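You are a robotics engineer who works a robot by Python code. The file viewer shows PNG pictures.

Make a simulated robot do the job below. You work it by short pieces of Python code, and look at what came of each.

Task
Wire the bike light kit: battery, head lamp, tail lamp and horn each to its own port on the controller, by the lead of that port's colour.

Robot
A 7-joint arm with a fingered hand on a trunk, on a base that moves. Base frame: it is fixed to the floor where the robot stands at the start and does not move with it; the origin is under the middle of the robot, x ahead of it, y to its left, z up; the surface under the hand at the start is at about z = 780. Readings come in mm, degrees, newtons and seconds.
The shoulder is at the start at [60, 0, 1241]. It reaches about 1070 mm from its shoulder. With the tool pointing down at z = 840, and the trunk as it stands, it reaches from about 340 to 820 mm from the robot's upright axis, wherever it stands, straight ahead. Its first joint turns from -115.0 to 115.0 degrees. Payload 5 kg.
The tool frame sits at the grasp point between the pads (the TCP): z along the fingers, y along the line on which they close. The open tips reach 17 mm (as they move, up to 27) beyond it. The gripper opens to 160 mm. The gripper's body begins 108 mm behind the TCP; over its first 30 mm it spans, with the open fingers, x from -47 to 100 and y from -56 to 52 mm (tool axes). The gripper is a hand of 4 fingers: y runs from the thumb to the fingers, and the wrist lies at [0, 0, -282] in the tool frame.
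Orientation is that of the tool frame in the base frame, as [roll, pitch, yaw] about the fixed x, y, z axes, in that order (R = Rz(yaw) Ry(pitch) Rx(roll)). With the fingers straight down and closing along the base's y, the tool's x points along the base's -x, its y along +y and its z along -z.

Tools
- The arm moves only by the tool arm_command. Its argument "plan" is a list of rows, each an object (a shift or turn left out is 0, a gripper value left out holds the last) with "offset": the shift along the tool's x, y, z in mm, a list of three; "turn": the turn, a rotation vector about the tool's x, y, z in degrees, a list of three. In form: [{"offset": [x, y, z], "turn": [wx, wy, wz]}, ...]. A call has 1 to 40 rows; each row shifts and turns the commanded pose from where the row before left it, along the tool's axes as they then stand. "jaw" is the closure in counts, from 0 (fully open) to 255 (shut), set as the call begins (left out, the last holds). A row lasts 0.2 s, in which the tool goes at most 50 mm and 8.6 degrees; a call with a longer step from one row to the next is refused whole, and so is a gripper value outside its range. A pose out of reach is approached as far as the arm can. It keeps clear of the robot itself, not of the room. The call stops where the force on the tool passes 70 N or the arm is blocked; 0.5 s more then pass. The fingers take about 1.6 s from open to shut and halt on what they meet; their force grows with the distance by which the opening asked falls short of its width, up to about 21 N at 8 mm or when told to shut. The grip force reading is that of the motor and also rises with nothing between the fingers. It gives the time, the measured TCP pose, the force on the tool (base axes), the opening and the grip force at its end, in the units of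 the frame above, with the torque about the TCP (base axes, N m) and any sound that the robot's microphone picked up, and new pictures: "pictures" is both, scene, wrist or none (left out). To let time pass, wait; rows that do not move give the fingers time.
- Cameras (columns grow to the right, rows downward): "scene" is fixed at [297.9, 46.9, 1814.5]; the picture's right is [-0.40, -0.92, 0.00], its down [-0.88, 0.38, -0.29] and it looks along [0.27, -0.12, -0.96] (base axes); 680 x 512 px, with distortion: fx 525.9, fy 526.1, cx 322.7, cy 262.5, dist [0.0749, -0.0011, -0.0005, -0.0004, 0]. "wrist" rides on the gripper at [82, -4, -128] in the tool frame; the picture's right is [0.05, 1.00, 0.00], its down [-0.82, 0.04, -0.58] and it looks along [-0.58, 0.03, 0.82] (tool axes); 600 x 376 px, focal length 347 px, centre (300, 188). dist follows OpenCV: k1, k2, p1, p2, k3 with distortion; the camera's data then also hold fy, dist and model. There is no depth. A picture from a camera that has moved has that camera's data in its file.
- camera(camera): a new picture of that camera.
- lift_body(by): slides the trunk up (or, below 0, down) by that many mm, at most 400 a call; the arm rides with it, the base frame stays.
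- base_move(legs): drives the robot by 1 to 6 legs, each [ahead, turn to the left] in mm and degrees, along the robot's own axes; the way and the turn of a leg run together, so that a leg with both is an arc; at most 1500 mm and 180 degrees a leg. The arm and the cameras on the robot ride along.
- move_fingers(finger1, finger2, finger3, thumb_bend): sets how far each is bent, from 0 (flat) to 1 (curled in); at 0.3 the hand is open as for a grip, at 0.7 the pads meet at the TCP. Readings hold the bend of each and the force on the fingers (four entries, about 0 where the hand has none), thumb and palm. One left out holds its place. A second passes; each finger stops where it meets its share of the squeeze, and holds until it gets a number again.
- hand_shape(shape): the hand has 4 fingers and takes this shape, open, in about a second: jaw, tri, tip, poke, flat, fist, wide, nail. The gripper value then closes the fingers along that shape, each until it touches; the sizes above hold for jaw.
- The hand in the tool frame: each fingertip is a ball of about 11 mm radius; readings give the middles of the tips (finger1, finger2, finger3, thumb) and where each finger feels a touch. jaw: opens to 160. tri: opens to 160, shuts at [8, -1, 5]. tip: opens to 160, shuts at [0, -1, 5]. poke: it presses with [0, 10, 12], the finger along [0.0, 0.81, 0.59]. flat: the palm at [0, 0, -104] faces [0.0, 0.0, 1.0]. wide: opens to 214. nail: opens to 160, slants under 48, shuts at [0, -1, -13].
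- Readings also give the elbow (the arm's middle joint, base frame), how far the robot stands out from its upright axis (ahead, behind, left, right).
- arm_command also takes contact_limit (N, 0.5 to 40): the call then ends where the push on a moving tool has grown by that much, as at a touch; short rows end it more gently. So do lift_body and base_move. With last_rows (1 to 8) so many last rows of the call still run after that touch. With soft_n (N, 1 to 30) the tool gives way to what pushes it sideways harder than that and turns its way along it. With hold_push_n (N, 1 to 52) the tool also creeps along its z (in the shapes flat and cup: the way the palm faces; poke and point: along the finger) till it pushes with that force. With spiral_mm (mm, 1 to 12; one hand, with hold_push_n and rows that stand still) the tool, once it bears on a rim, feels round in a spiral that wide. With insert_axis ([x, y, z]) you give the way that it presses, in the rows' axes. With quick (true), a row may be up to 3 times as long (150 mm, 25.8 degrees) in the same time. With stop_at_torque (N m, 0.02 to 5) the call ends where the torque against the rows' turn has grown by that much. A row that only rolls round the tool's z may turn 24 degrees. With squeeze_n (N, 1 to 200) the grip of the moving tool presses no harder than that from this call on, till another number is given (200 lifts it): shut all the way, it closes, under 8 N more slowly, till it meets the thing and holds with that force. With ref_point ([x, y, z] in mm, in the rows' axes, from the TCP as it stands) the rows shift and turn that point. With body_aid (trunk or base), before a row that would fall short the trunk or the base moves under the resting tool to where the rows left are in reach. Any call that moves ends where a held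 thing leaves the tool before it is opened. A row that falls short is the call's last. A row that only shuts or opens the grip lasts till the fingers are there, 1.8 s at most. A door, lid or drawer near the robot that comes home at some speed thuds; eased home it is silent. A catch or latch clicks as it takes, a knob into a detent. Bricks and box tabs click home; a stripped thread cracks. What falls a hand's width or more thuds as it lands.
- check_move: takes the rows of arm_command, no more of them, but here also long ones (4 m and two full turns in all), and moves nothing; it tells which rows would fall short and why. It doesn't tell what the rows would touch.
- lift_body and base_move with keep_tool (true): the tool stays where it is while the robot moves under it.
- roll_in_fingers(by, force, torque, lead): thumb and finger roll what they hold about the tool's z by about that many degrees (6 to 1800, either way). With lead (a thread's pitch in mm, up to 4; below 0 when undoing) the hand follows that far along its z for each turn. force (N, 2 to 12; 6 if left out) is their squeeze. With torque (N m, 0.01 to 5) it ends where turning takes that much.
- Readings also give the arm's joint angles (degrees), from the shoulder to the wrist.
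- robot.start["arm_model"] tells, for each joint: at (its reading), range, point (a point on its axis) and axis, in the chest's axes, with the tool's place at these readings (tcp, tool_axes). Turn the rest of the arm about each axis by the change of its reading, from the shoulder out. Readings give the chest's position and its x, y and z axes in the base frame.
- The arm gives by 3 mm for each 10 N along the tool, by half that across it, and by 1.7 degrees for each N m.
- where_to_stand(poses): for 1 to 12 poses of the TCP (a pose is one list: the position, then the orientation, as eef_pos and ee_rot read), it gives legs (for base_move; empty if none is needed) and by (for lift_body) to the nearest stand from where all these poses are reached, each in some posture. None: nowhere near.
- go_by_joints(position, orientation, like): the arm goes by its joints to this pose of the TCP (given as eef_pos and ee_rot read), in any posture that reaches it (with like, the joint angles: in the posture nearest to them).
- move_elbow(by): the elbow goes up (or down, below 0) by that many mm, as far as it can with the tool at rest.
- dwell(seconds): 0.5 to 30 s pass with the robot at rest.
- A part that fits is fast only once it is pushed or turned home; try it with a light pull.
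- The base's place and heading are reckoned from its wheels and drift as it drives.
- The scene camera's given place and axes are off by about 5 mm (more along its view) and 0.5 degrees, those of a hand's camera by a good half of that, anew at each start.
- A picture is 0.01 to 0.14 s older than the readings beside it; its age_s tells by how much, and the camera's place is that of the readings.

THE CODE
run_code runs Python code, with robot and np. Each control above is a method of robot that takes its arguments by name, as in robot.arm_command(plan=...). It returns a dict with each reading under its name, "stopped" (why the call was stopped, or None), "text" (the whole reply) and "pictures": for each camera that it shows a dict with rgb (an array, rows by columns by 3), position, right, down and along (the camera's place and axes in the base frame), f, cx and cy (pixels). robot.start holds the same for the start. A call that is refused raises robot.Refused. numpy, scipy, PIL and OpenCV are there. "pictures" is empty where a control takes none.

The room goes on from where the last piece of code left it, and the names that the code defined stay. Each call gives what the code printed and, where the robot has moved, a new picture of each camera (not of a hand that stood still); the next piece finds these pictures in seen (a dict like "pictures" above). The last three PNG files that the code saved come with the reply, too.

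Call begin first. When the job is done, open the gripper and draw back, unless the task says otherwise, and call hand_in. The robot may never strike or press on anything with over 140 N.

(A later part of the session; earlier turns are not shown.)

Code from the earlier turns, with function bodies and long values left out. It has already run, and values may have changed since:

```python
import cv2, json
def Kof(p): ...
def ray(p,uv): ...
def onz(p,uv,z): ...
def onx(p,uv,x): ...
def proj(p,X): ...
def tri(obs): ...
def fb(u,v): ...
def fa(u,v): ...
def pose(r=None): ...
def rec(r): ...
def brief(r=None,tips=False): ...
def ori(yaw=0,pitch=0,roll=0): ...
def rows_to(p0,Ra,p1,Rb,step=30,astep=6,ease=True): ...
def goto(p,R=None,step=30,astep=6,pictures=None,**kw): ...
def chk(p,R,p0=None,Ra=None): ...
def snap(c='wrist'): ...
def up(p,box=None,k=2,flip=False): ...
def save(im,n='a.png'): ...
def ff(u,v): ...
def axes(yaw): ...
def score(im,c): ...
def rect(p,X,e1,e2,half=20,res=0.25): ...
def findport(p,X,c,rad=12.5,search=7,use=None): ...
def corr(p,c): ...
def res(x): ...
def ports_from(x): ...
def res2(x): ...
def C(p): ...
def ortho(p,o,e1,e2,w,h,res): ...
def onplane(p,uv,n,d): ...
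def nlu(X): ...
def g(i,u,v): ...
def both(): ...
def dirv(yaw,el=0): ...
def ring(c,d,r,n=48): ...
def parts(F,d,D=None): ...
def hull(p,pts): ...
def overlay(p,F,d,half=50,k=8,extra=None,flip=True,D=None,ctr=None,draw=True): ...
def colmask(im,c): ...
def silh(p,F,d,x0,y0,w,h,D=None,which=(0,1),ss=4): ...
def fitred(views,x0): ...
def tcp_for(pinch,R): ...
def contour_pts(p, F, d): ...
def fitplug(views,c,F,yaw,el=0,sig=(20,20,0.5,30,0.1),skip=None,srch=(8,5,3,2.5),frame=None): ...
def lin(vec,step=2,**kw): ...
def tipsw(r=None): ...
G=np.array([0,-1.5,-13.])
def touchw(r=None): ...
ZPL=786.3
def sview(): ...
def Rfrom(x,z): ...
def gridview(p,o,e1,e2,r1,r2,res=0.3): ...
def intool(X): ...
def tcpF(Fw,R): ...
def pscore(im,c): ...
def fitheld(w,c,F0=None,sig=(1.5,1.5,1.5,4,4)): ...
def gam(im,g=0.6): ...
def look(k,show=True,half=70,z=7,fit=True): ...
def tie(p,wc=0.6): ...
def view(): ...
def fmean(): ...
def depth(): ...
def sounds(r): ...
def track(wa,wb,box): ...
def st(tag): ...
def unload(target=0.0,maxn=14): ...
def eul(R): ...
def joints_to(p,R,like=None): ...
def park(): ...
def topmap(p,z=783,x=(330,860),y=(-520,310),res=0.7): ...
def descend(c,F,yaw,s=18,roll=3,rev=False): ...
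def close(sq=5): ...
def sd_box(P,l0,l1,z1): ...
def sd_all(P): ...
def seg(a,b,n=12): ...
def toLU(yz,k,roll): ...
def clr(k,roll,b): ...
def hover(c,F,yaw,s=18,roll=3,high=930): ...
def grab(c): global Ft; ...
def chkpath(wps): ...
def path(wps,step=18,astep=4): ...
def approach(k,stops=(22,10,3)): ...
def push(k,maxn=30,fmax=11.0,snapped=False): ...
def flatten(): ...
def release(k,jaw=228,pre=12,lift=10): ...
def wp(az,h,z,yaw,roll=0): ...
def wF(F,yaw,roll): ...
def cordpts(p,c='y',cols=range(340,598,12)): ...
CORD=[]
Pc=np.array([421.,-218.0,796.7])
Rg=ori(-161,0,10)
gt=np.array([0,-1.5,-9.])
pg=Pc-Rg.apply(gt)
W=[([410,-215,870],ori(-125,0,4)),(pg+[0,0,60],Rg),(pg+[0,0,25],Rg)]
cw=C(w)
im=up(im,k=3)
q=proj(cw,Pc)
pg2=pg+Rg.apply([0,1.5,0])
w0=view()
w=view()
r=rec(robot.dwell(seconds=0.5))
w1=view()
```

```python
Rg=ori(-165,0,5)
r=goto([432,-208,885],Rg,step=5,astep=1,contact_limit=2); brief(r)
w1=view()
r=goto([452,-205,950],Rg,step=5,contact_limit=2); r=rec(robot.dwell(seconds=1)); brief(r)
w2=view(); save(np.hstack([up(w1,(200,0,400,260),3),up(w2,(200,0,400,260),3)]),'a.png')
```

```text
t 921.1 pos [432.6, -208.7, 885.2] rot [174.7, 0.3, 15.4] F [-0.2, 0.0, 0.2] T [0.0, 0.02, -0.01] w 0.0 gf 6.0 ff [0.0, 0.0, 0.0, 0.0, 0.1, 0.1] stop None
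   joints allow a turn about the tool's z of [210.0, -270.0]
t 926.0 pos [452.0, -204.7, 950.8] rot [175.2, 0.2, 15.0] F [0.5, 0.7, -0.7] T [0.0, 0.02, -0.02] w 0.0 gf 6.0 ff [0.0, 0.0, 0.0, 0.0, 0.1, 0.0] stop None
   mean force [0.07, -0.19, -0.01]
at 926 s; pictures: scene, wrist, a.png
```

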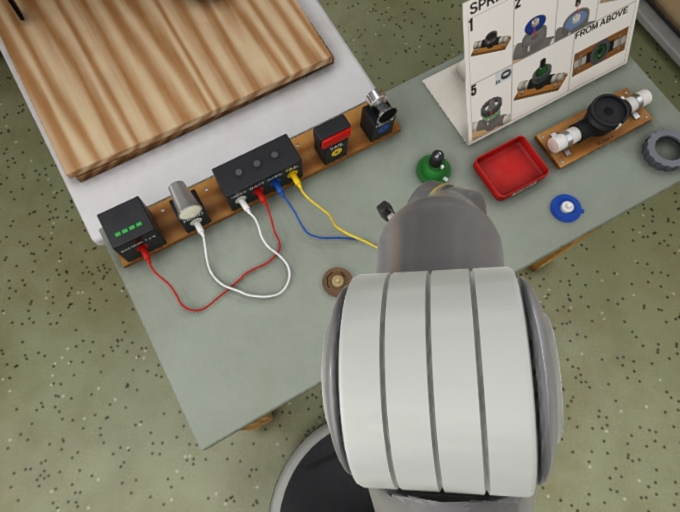

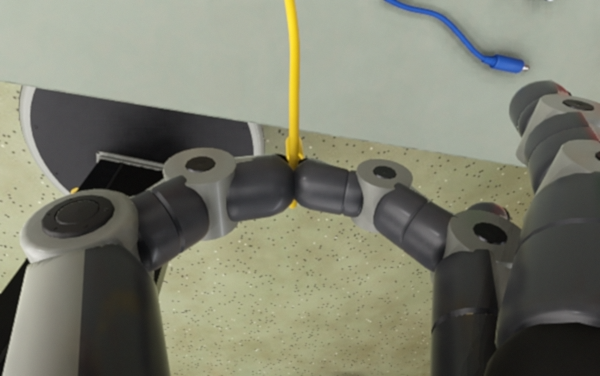

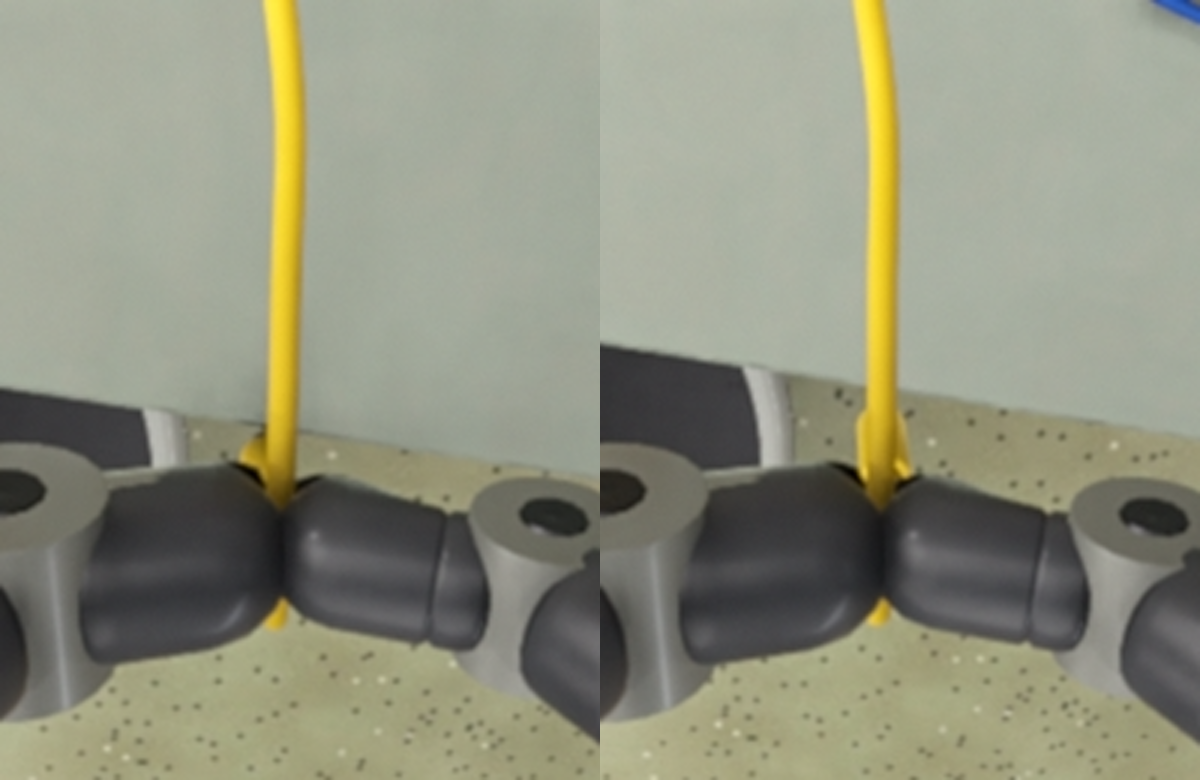

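```python
def atdepth(p,uv,d):
    o,v=ray(p,uv);return o+v*d/(v@p['along'])
for d in (250,265,280): print(d,atdepth(C(w2),(294,140),d))
Rg=ori(-172,0,5)
r=goto([500,-205,975],Rg,step=5,astep=1,contact_limit=2); r=rec(robot.dwell(seconds=1.5)); brief(r,True)
w3=view(); save(up(w3,(200,0,400,260),4),'a.png')
```

```text
250 [ 419.32 -219.92  856.15]
265 [ 412.79 -222.94  842.83]
280 [ 406.25 -225.96  829.5 ]
t 930.5 pos [502.2, -205.1, 973.7] rot [174.9, -0.1, 8.1] F [-0.4, 0.3, -0.2] T [0.03, -0.02, 0.03] w 0.0 gf 6.6 ff [0.0, 0.0, 0.0, 0.0, 0.0, 0.0] stop None
  tips [[29.5, 94.7, 5.1], [0.0, 6.2, -10.6], [-30.2, 93.9, 5.0], [0.0, -12.4, -12.5]] bend [0.27, 0.76, 0.27, 0.85] J [-6.5, 33.6, -34.4, 117.5, 15.6, 39.1, 27.7]
   mean force [-0.04, 0.1, -0.14]
at 930 s; pictures: scene, wrist, a.png
```

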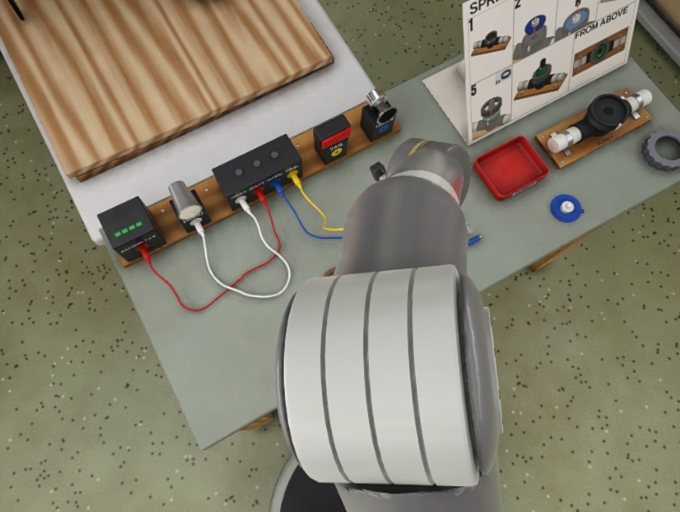

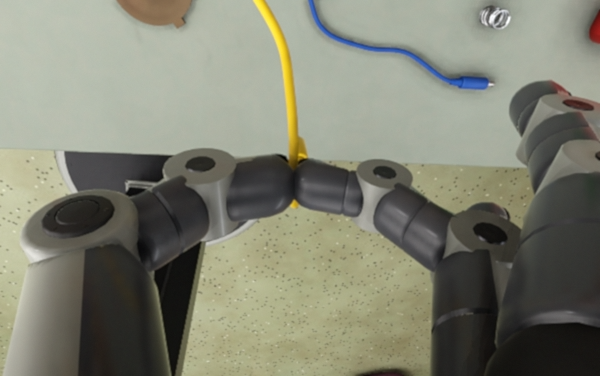

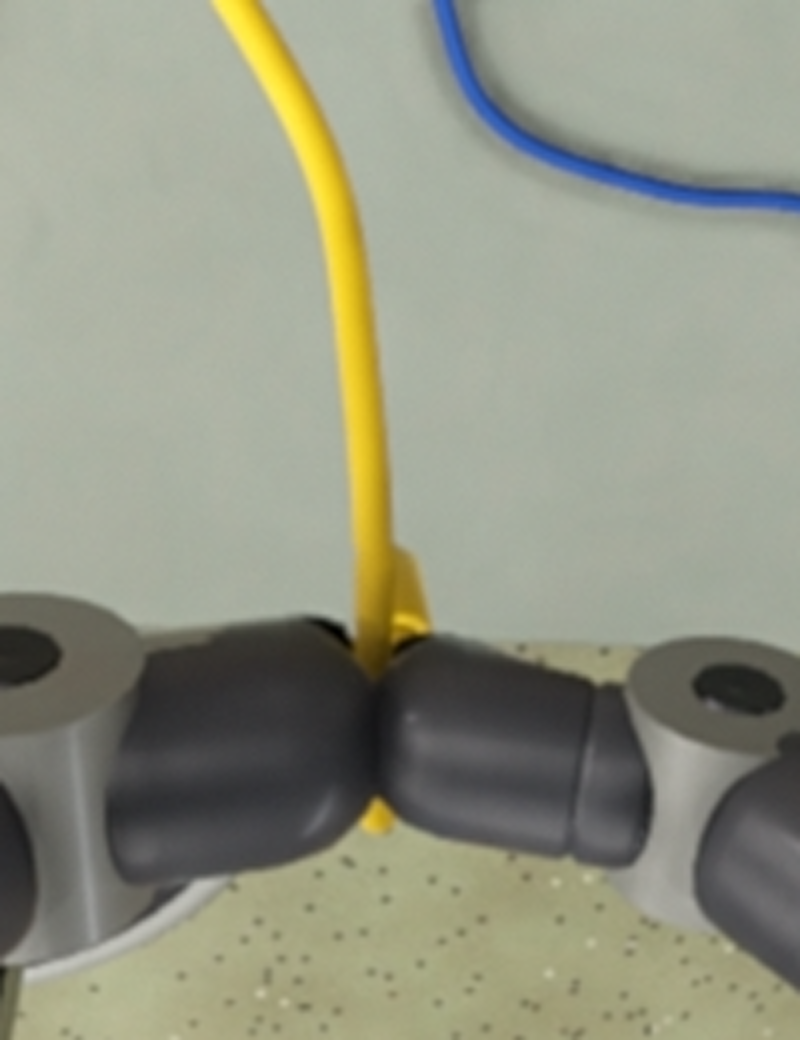

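```python
r=path([([500,-205,905],ori(-175,0,5))],step=6); r=rec(robot.dwell(seconds=0.5)); wa=view()
r=path([([525,-208,882],ori(-177,0,5)),([560,-214,850],ori(-180,0,5))],step=4,astep=1); r=rec(robot.dwell(seconds=0.5)); wb=view(); brief(r)
save(np.hstack([up(wa,(150,0,450,376),2.5),up(wb,(150,0,450,376),2.5)]),'a.png')
```

```text
t 939.8 pos [559.6, -212.1, 848.4] rot [175.3, 0.3, 0.0] F [0.1, -0.7, 0.1] T [0.0, 0.01, -0.02] w 0.0 gf 6.1 ff [0.0, 0.0, 0.0, 0.0, 0.0, 0.0] stop None
   mean force [-0.37, 0.31, 0.12]
at 940 s; pictures: scene, wrist, a.png
```

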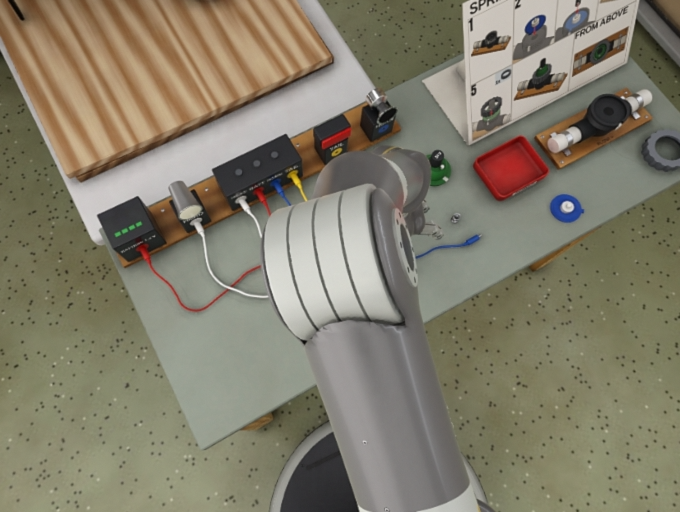

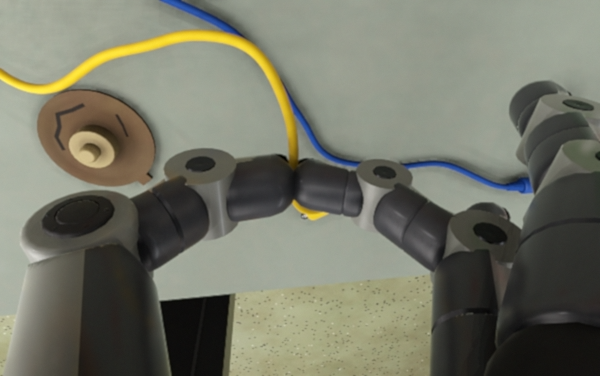

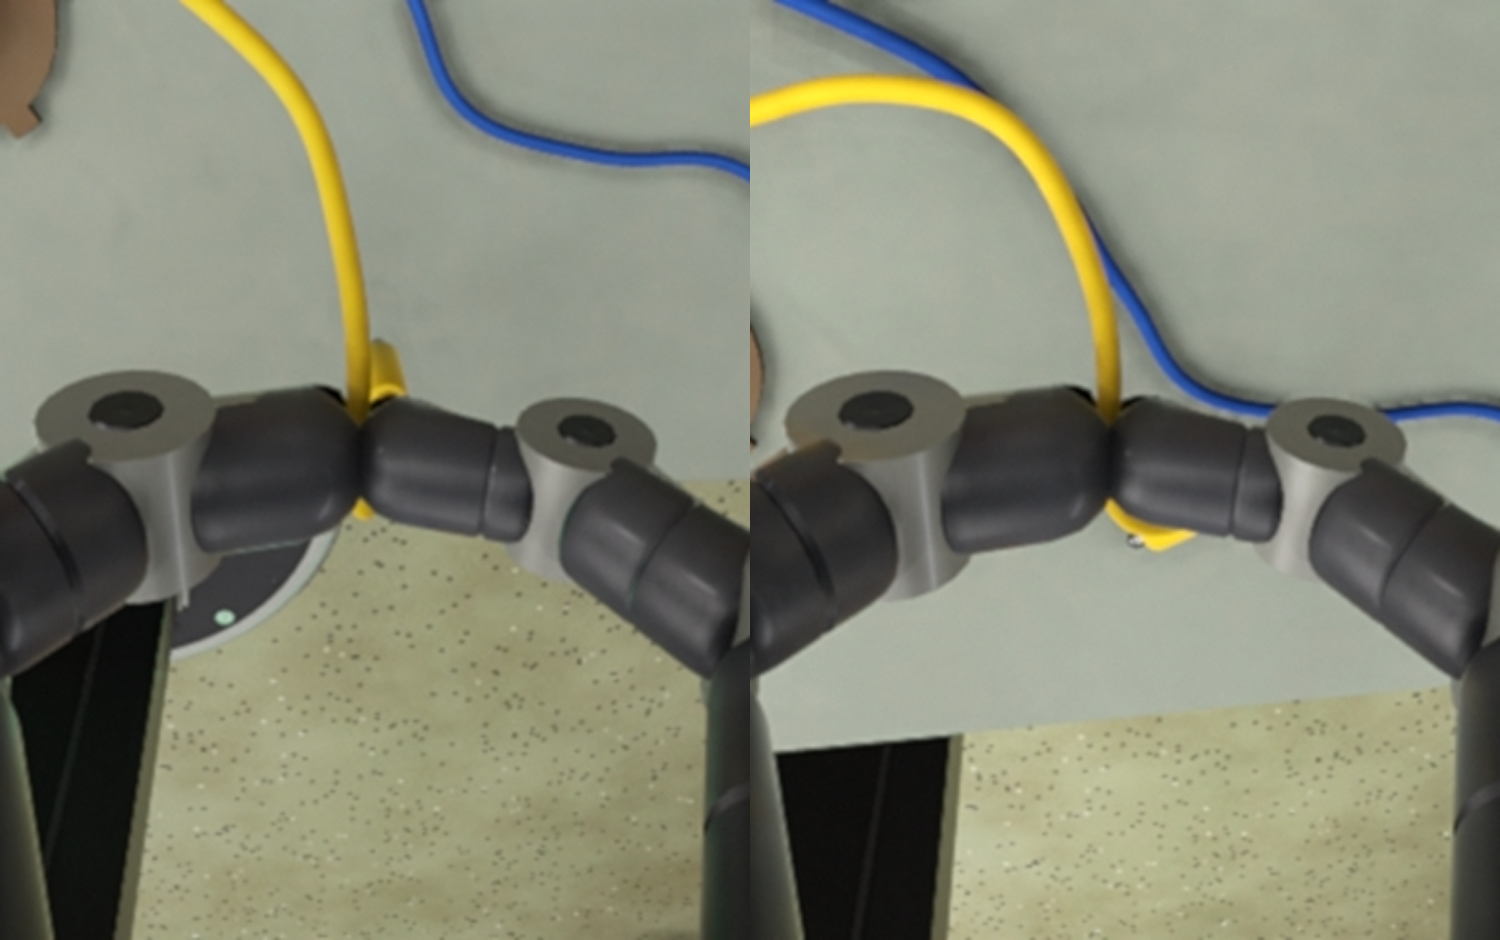

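```python
print('tip',onz(C(wb),(304,216.5),783)); print('a tip',[np.round(onz(C(wa),(301.5,136),z)) for z in (783,790,800)])
print('blue',[np.round(onz(C(wb),q,782.5)) for q in ((300,115),(330,157),(355,165),(440,165),(500,187),(525,185))])
save(up(wb,(260,170,360,240),10),'a.png')
print(robot.move_elbow.__doc__)
```

```text
tip [ 475.45 -224.77  783.  ]
a tip [array([ 453., -224.,  783.]), array([ 457., -223.,  790.]), array([ 462., -221.,  800.])]
blue [array([ 556., -218.,  782.]), array([ 526., -239.,  782.]), array([ 520., -257.,  782.]), array([ 520., -317.,  782.]), array([ 500., -369.,  782.]), array([ 502., -388.,  782.])]
None
at 940 s; pictures: a.png
```

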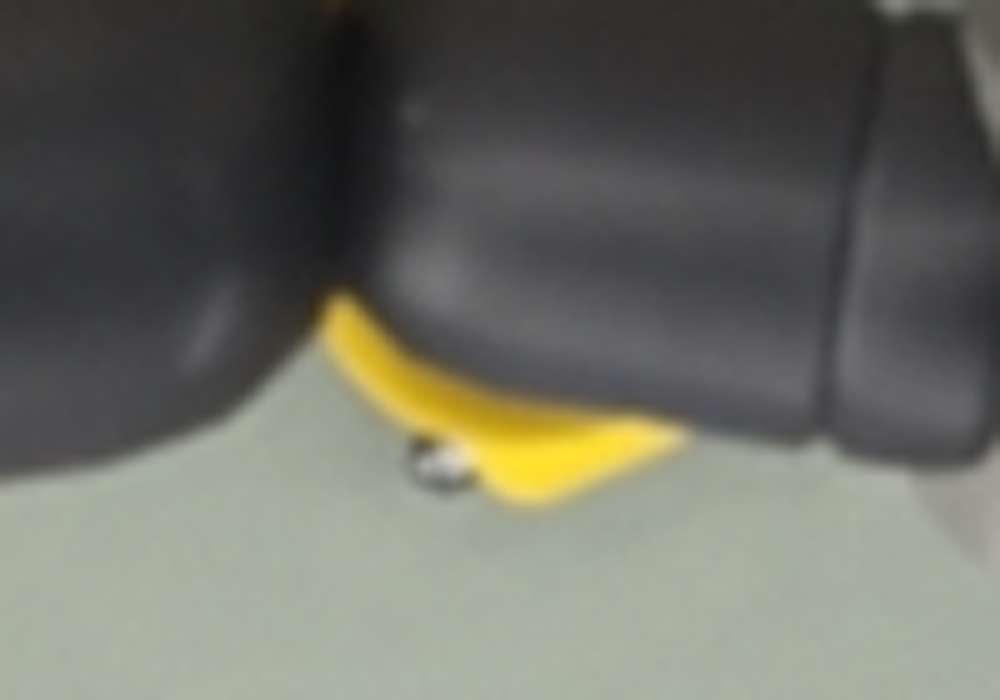

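```python
W=[([530,-208,885],ori(-178,0,5)),([505,-203,925],ori(-175,0,5)),([466,-193,925],ori(-175,0,5))]
r=path(W,step=6,astep=1.5); r=rec(robot.dwell(seconds=1)); wa=view()
W=[([466,-193,903],ori(-178,0,5)),([492,-208,882],ori(-186,0,5)),([525,-240,858],ori(-198,0,5)),([548,-282,840],ori(-210,0,5))]
print(chkpath(W))
r=path(W,step=4,astep=1.5); r=rec(robot.dwell(seconds=0.5)); wb=view(); brief(r,True); print(np.round(tipsw()))
save(np.hstack([up(wa,(150,0,450,376),2.5),up(wb,(150,0,450,376),2.5)]),'a.png')
```

```text
every row is in reach
t 956.5 pos [547.1, -282.0, 840.5] rot [175.0, -0.2, -29.6] F [0.8, -0.5, 0.1] T [-0.02, 0.02, 0.0] w 0.0 gf 6.0 ff [0.1, 0.0, 0.0, 0.0, 0.0, 0.0] stop None
  tips [[29.5, 94.7, 5.1], [0.0, 6.2, -10.6], [-30.2, 93.9, 5.0], [0.0, -12.4, -12.5]] bend [0.27, 0.76, 0.27, 0.85] J [1.7, 59.7, -34.5, 97.1, 32.0, 43.0, 50.6]
   mean force [-0.03, 0.04, -0.11]
[[ 526. -379.  844.]
 [ 544. -287.  852.]
 [ 474. -349.  844.]
 [ 554. -270.  852.]]
at 956 s; pictures: scene, wrist, a.png
```

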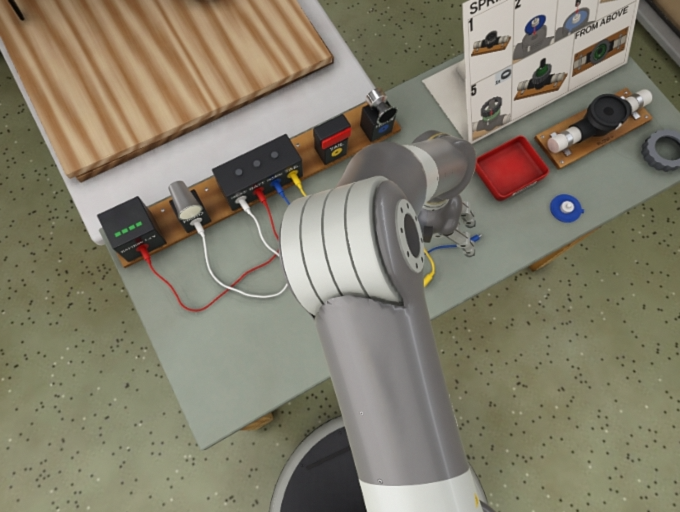

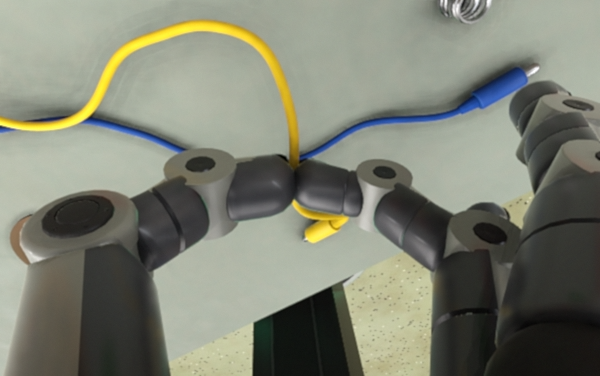

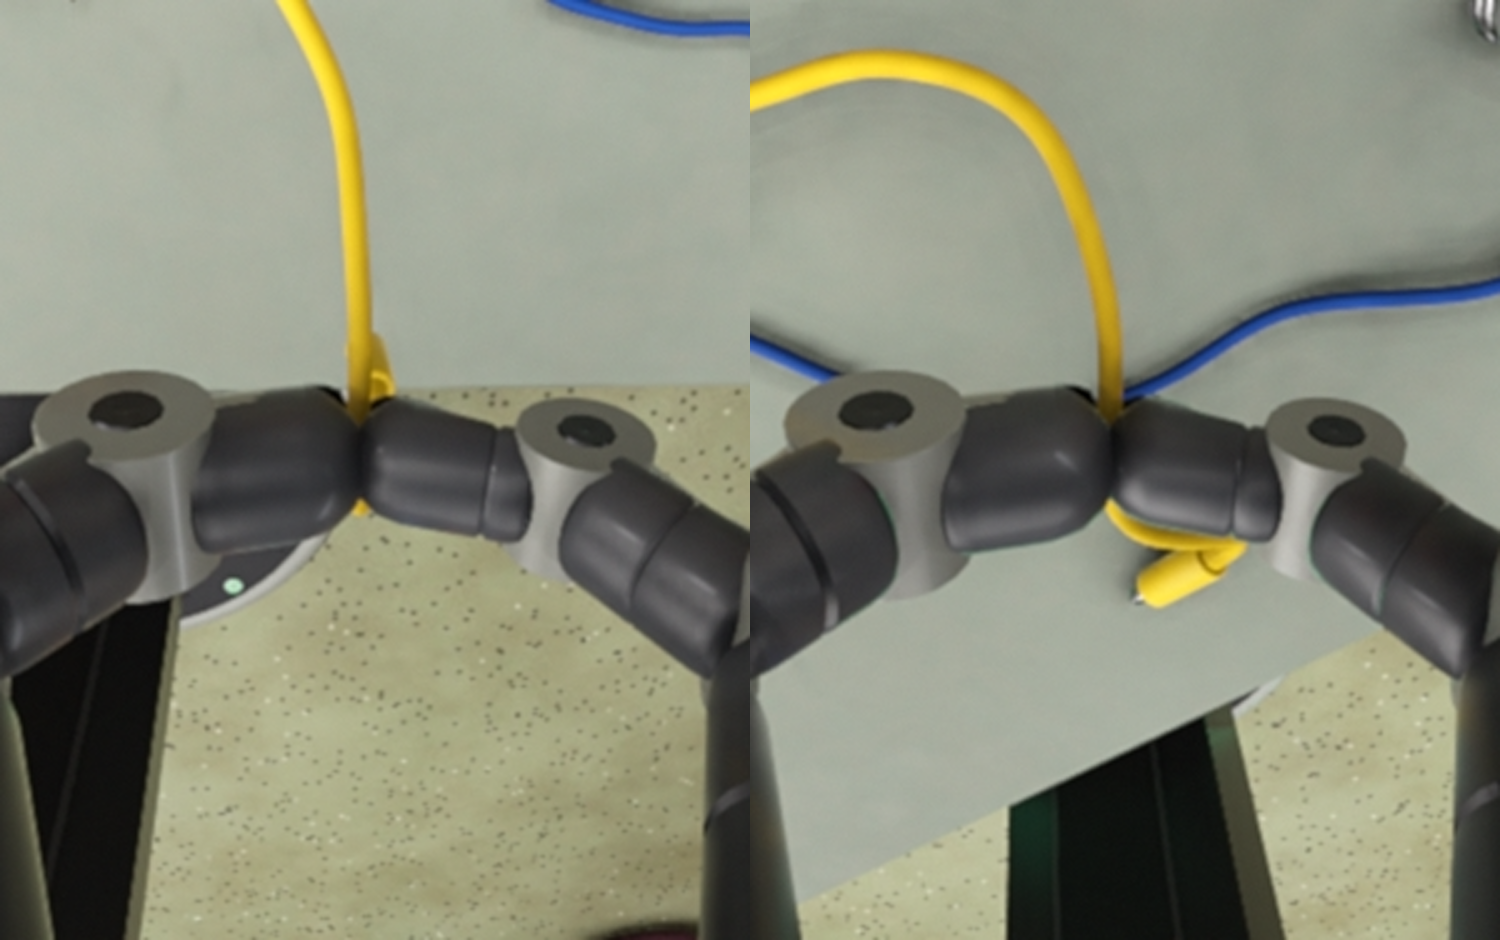

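```python
print('tip',onz(C(wb),(305,240),785),'rear',onz(C(wb),(335,223),787))
r=path([([568,-280,818],ori(-212,0,6))],step=3,astep=1.5); r=rec(robot.dwell(seconds=0.5)); wb=view(); brief(r,True); print(np.round(tipsw()))
save(up(wb,k=2.5),'a.png')
```

```text
tip [ 455.55 -245.72  785.  ] rear [ 460.93 -271.99  787.  ]
t 960.0 pos [568.9, -281.8, 818.4] rot [174.2, -0.1, -32.2] F [0.4, 0.0, -0.6] T [-0.02, 0.02, 0.0] w 0.0 gf 6.0 ff [0.1, 0.0, 0.0, 0.1, 0.0, 0.0] stop None
  tips [[29.5, 94.7, 5.1], [0.0, 6.2, -10.6], [-30.2, 93.9, 5.0], [0.0, -12.4, -12.5]] bend [0.27, 0.76, 0.27, 0.85] J [0.8, 64.6, -35.1, 91.8, 32.3, 44.8, 55.2]
   mean force [-0.16, -0.13, -0.28]
[[ 543. -378.  823.]
 [ 566. -286.  830.]
 [ 493. -345.  823.]
 [ 576. -270.  830.]]
at 960 s; pictures: scene, wrist, a.png
```

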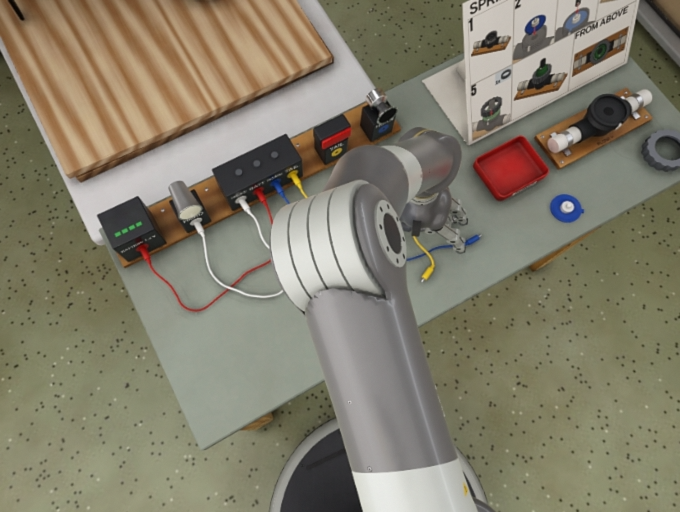

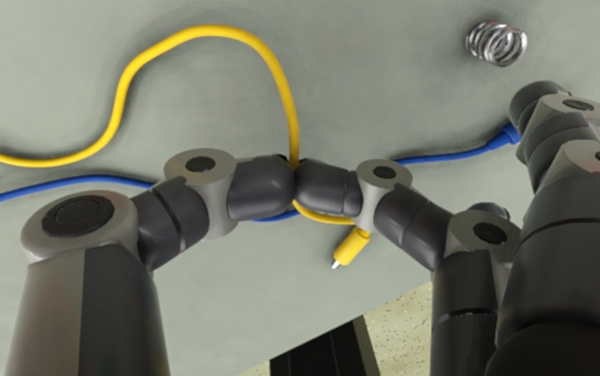

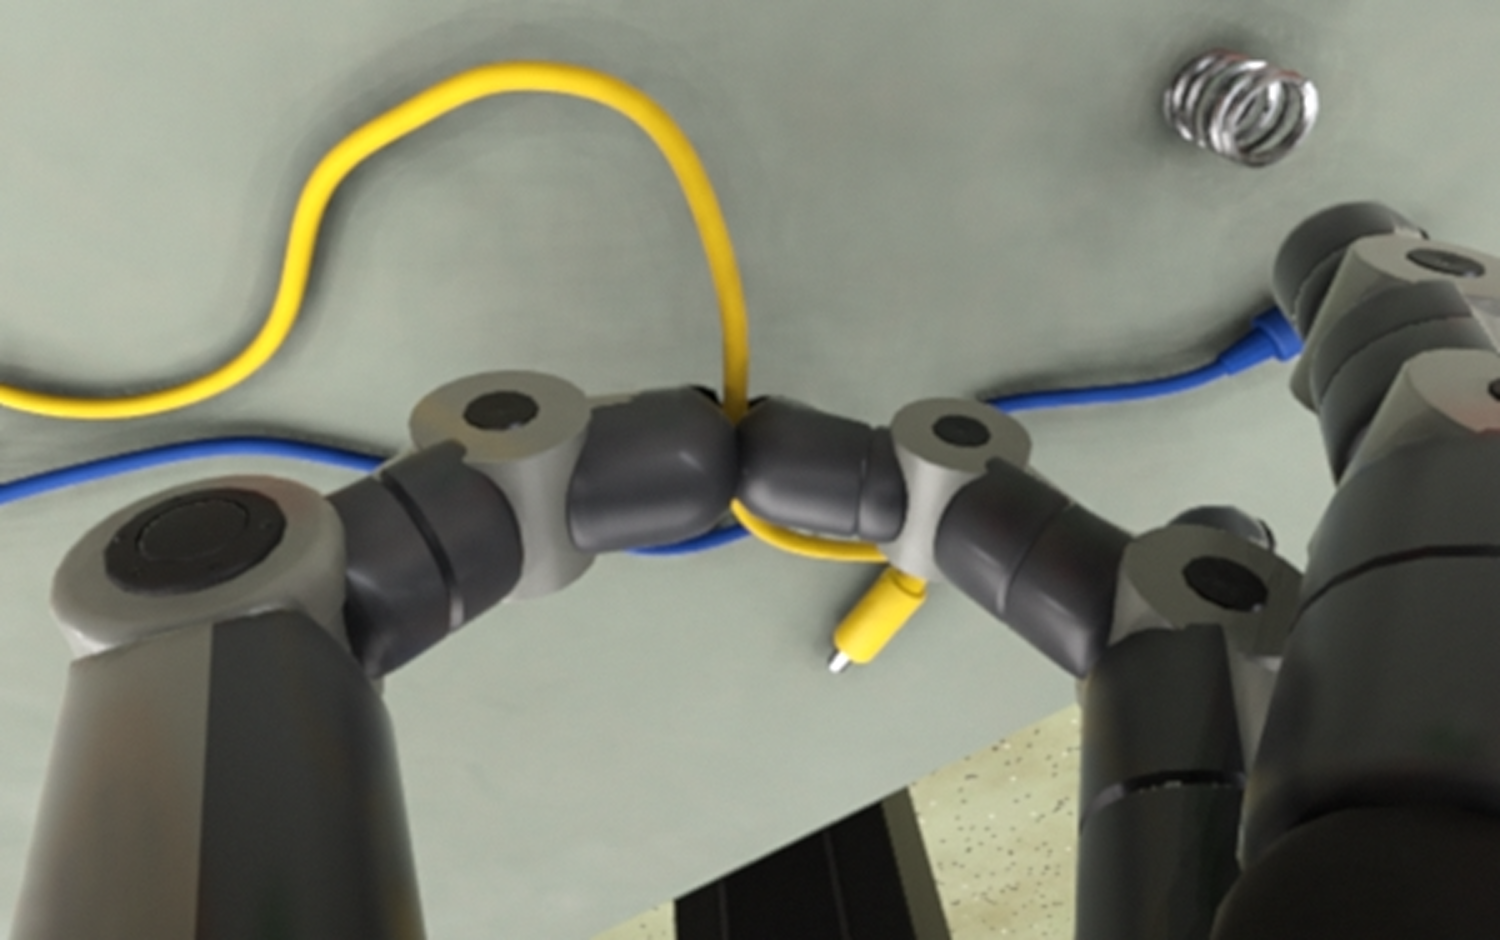

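```python
r=rec(robot.arm_command(plan=[{}]*4,jaw=240)); r=rec(robot.arm_command(plan=[{}]*4,jaw=228)); r=rec(robot.arm_command(plan=[{}]*4,jaw=212)); r=rec(robot.dwell(seconds=1)); wa=view()
r=lin([0,0,80],8); r=rec(robot.dwell(seconds=1)); wb=view(); brief(r,True)
save(up(wa,k=2),'a.png')
```

```text
t 968.5 pos [568.4, -281.0, 898.3] rot [173.9, 0.2, -32.3] F [-0.7, 0.6, 0.6] T [-0.04, 0.02, 0.01] w 25.0 gf 0.0 ff [0.0, 0.1, 0.0, 0.1, 0.0, 0.1] stop None
  tips [[30.2, 125.4, -15.5], [-0.2, 23.6, -11.1], [-29.7, 123.6, -14.7], [0.0, -26.7, -13.8]] bend [0.01, 0.69, 0.02, 0.54] J [-2.9, 57.1, -40.5, 94.6, 26.4, 52.1, 54.9]
   mean force [-0.2, -0.41, 0.01]
at 968 s; pictures: scene, wrist, a.png
```

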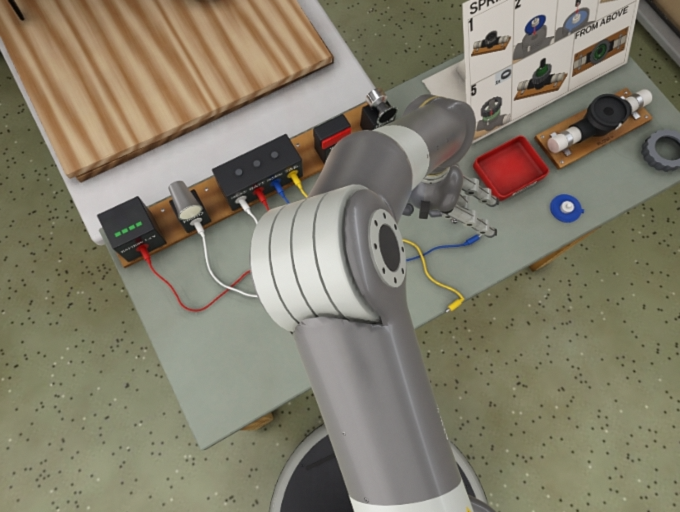

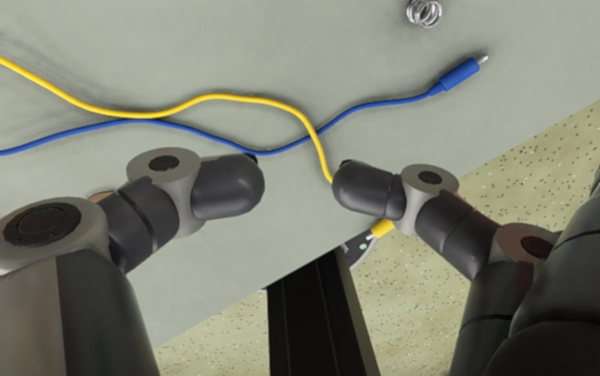

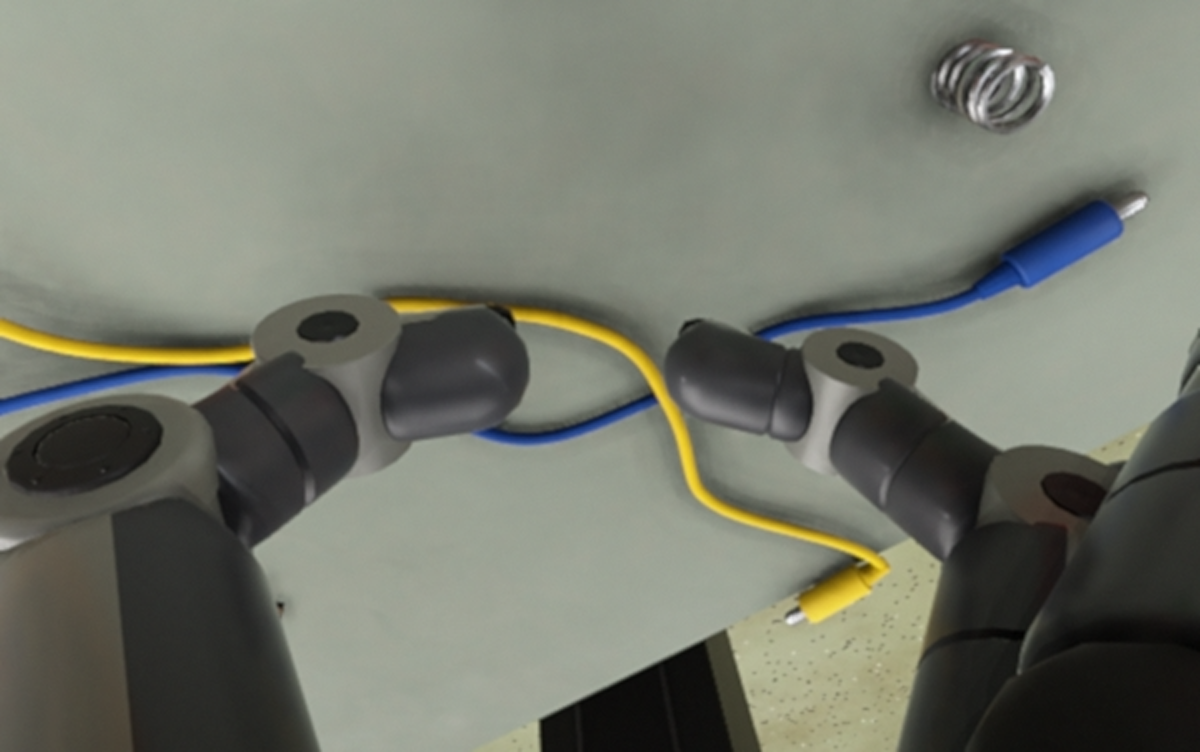

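```python
print(onz(C(wb),(374,235),786),onz(C(wb),(392,222),786))
W=[([490,-300,900],ori(-235,0,4)),([405,-310,870],ori(-260,0,3))]
print(chkpath(W)); r=path(W,step=12,astep=4); r=rec(robot.dwell(seconds=1)); brief(r,True); v1=view()
r=goto([385,-280,850],step=8); r=rec(robot.dwell(seconds=1)); v2=view()
save(np.hstack([up(v1,(180,0,420,260),4),up(v2,(180,0,420,260),4)]),'a.png')
```

```text
[ 390.62 -279.3   786.  ] [ 396.31 -300.65  786.  ]
every row is in reach
t 973.2 pos [405.4, -309.1, 870.7] rot [177.0, -0.2, -79.8] F [0.0, -0.6, -0.2] T [-0.03, -0.01, 0.03] w 25.0 gf 0.0 ff [0.0, 0.0, 0.0, 0.1, 0.0, 0.0] stop None
  tips [[30.2, 125.4, -15.5], [-0.2, 23.6, -11.1], [-29.7, 123.6, -14.7], [0.0, -26.7, -13.8]] bend [0.01, 0.69, 0.02, 0.54] J [2.6, 54.2, -44.8, 116.1, 48.2, 44.9, 70.7]
   mean force [-0.26, 0.11, -0.04]
at 976 s; pictures: scene, wrist, a.png
```

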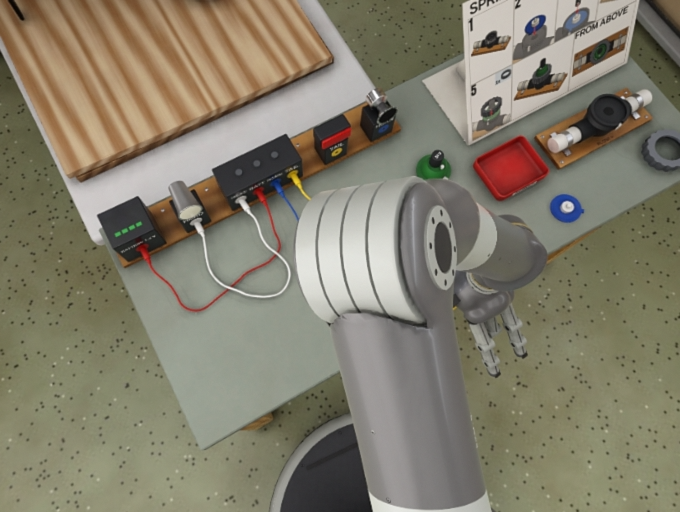

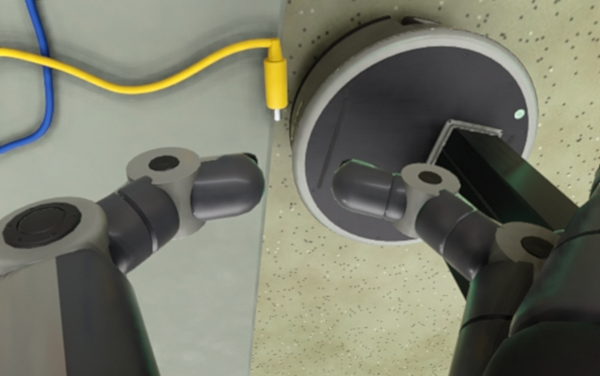

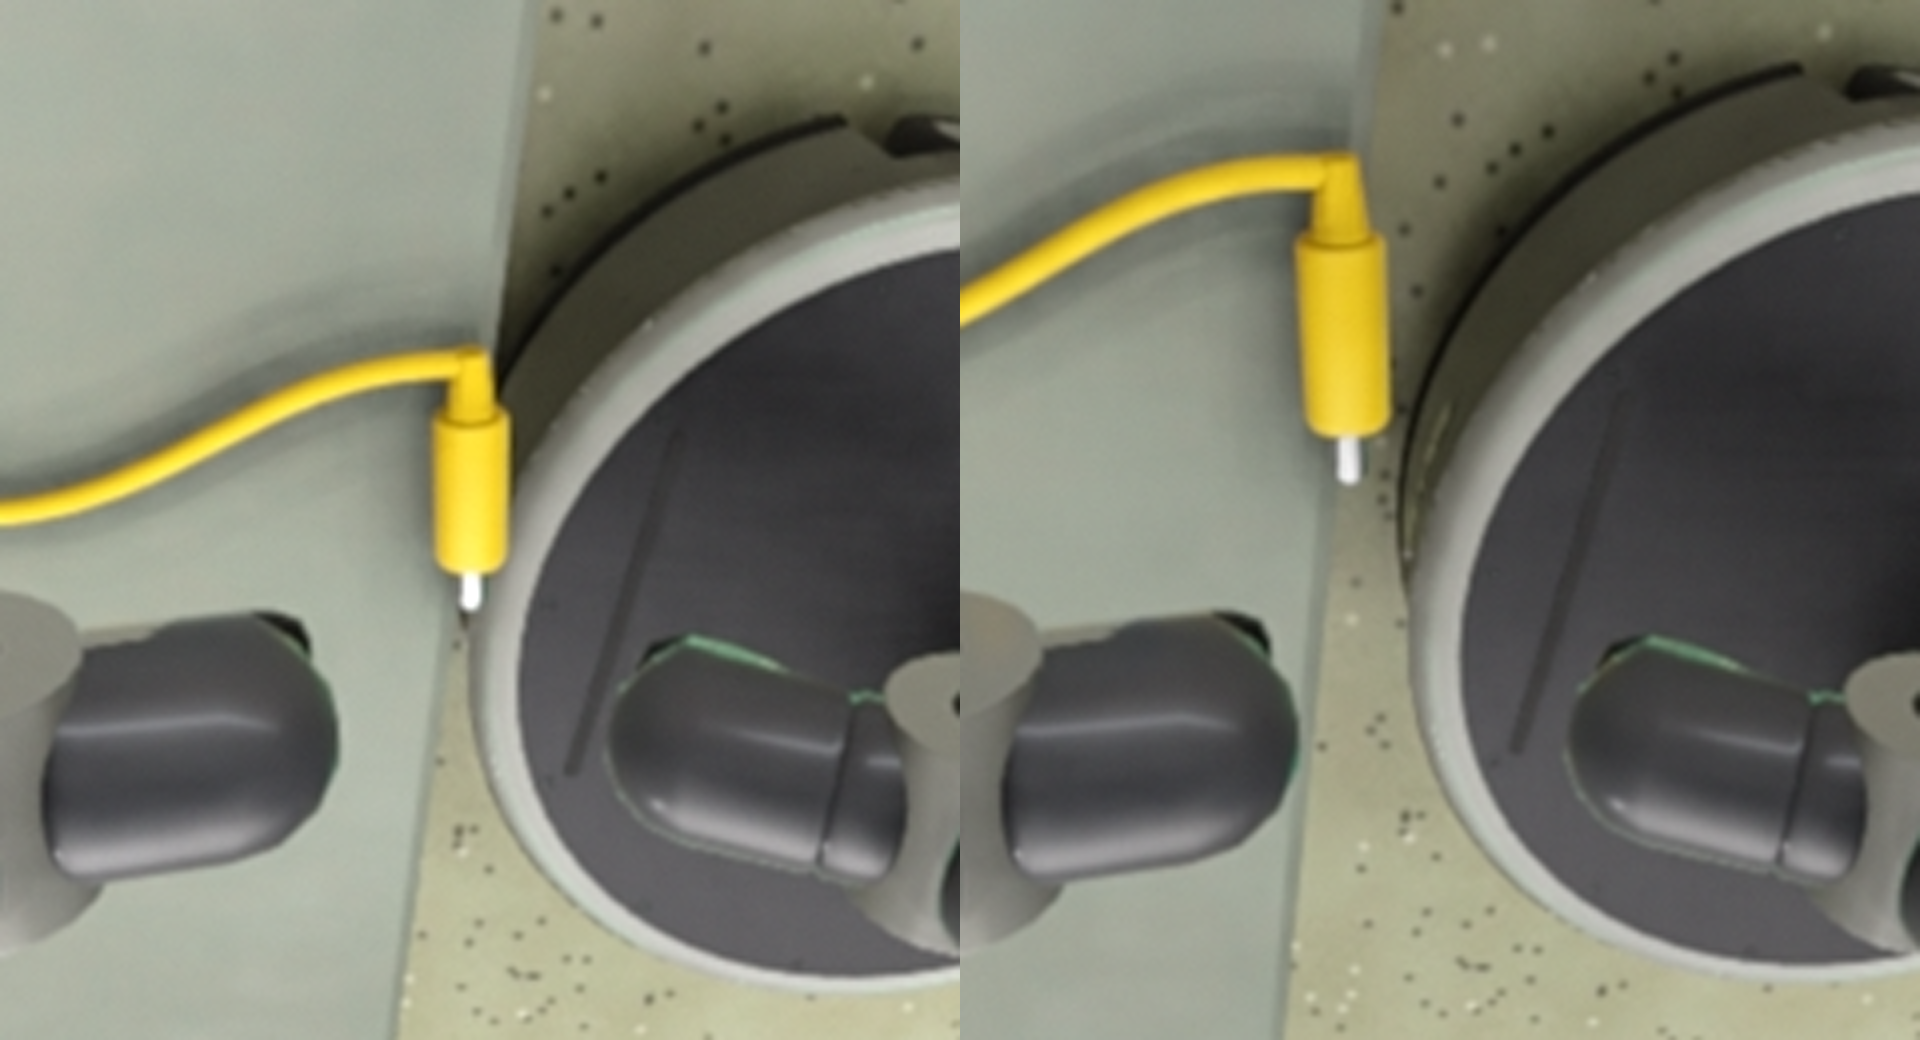

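```python
F0=onz(C(v2),(180+(1349-960)/4,430/4),786.3); print(F0)
x,info=fitplug([C(v1),C(v2)],'y',F0,102,sig=(20,20,5,30,10),srch=(8,5,3,2.5)); print(x,info)
x1,info=fitplug([C(v2)],'y',x[:3]*[1,1,0]+[0,0,ZPL],x[3]); print(x1,info)
print('edge',[np.round(onz(C(v2),(180+(a-960)/4,b/4),780),1) for a,b in ((1382,20),(1372,130),(1333,520),(1290,980))])
print('cord',[np.round(onz(C(v2),(180+(a-960)/4,b/4),784),1) for a,b in ((1330,172),(1250,172),(1180,188),(1100,225),(1030,268),(965,303))])
save(np.hstack([overlay(C(v1),x[:3],dirv(x[3],x[4]),55,8),overlay(C(v2),x[:3],dirv(x[3],x[4]),55,8)]),'a.png'); print(G)
```

```text
[ 394.99 -279.36  786.3 ]
[ 395.24 -278.74  782.48  103.81    5.22] {'n': 210, 'med': 0.67, 'grow': 0.33}
[ 395.46 -280.29  786.3   103.88    0.  ] {'n': 119, 'med': 0.22, 'grow': -0.1}
edge [array([ 400.6, -331.8,  780. ]), array([ 399.3, -318.7,  780. ]), array([ 394.2, -261.7,  780. ]), array([ 384.7, -161.8,  780. ])]
cord [array([ 403.9, -313.3,  784. ]), array([ 414.2, -311.1,  784. ]), array([ 422.9, -307.1,  784. ]), array([ 432.8, -300.2,  784. ]), array([ 441.5, -292.6,  784. ]), array([ 449.9, -285.9,  784. ])]
[  0.   -1.5 -13. ]
at 976 s; pictures: a.png
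```

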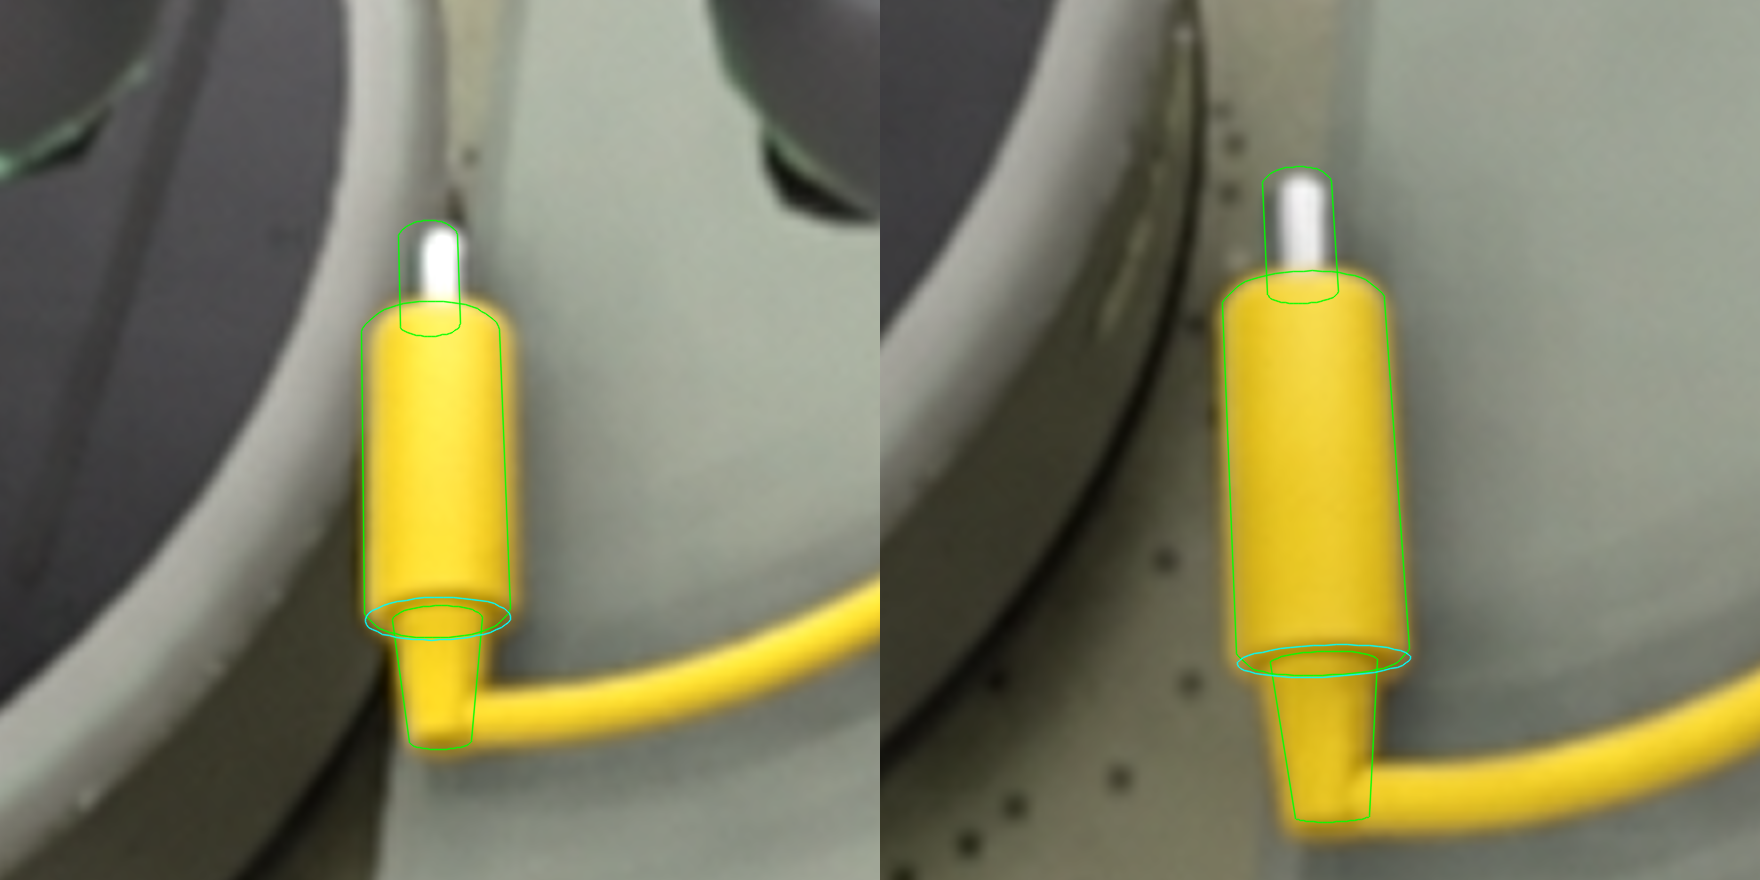

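```python
r=rec(robot.arm_command(plan=[{}]*4,jaw=218)); 
F=x1[:3].copy(); yw=x1[3]; s_=17.5; d=dirv(yw); Rg=ori(yw,0,2); th=-Rg.apply([0,1,0]); th[2]=0
pin=F-s_*d+th*1.0
r=goto(tcp_for([pin[0],pin[1],835],Rg),Rg,step=8,astep=2); r=goto(tcp_for([pin[0],pin[1],812],Rg),Rg,step=5); r=rec(robot.dwell(seconds=0.5)); brief(r,True)
w=view();x,info=fitplug([C(w)],'y',F,yw); p_,R_=w['tcp']; print(x,info,'F tool',R_.inv().apply(x[:3]-p_))
now=p_+R_.apply(G);want=x[:3]-s_*dirv(x[3])+th*1.0;dl=want-now;dl[2]=0;print('corr',dl)
save(overlay(C(w),x[:3],dirv(x[3],x[4]),75,6),'a.png')
```

```text
t 981.2 pos [400.1, -299.1, 800.3] rot [178.2, 0.0, -76.2] F [-1.1, 0.5, 0.3] T [0.0, -0.03, -0.01] w 24.1 gf 0.1 ff [0.0, 0.1, 0.0, 0.0, 0.0, 0.0] stop None
  tips [[30.2, 125.4, -15.5], [0.7, 23.5, -10.7], [-29.7, 123.6, -14.7], [-0.4, -23.9, -13.7]] bend [0.01, 0.69, 0.02, 0.55] J [8.7, 59.7, -35.7, 115.2, 60.3, 36.2, 61.1]
   mean force [-0.35, -0.37, -0.07]
[ 395.03 -280.77  786.28  104.17   -0.  ] {'n': 131, 'med': 0.32, 'grow': -0.0} F tool [-18.26  -0.02  13.89]
corr [-1.37  0.46  0.  ]
at 981 s; pictures: scene, wrist, a.png
```

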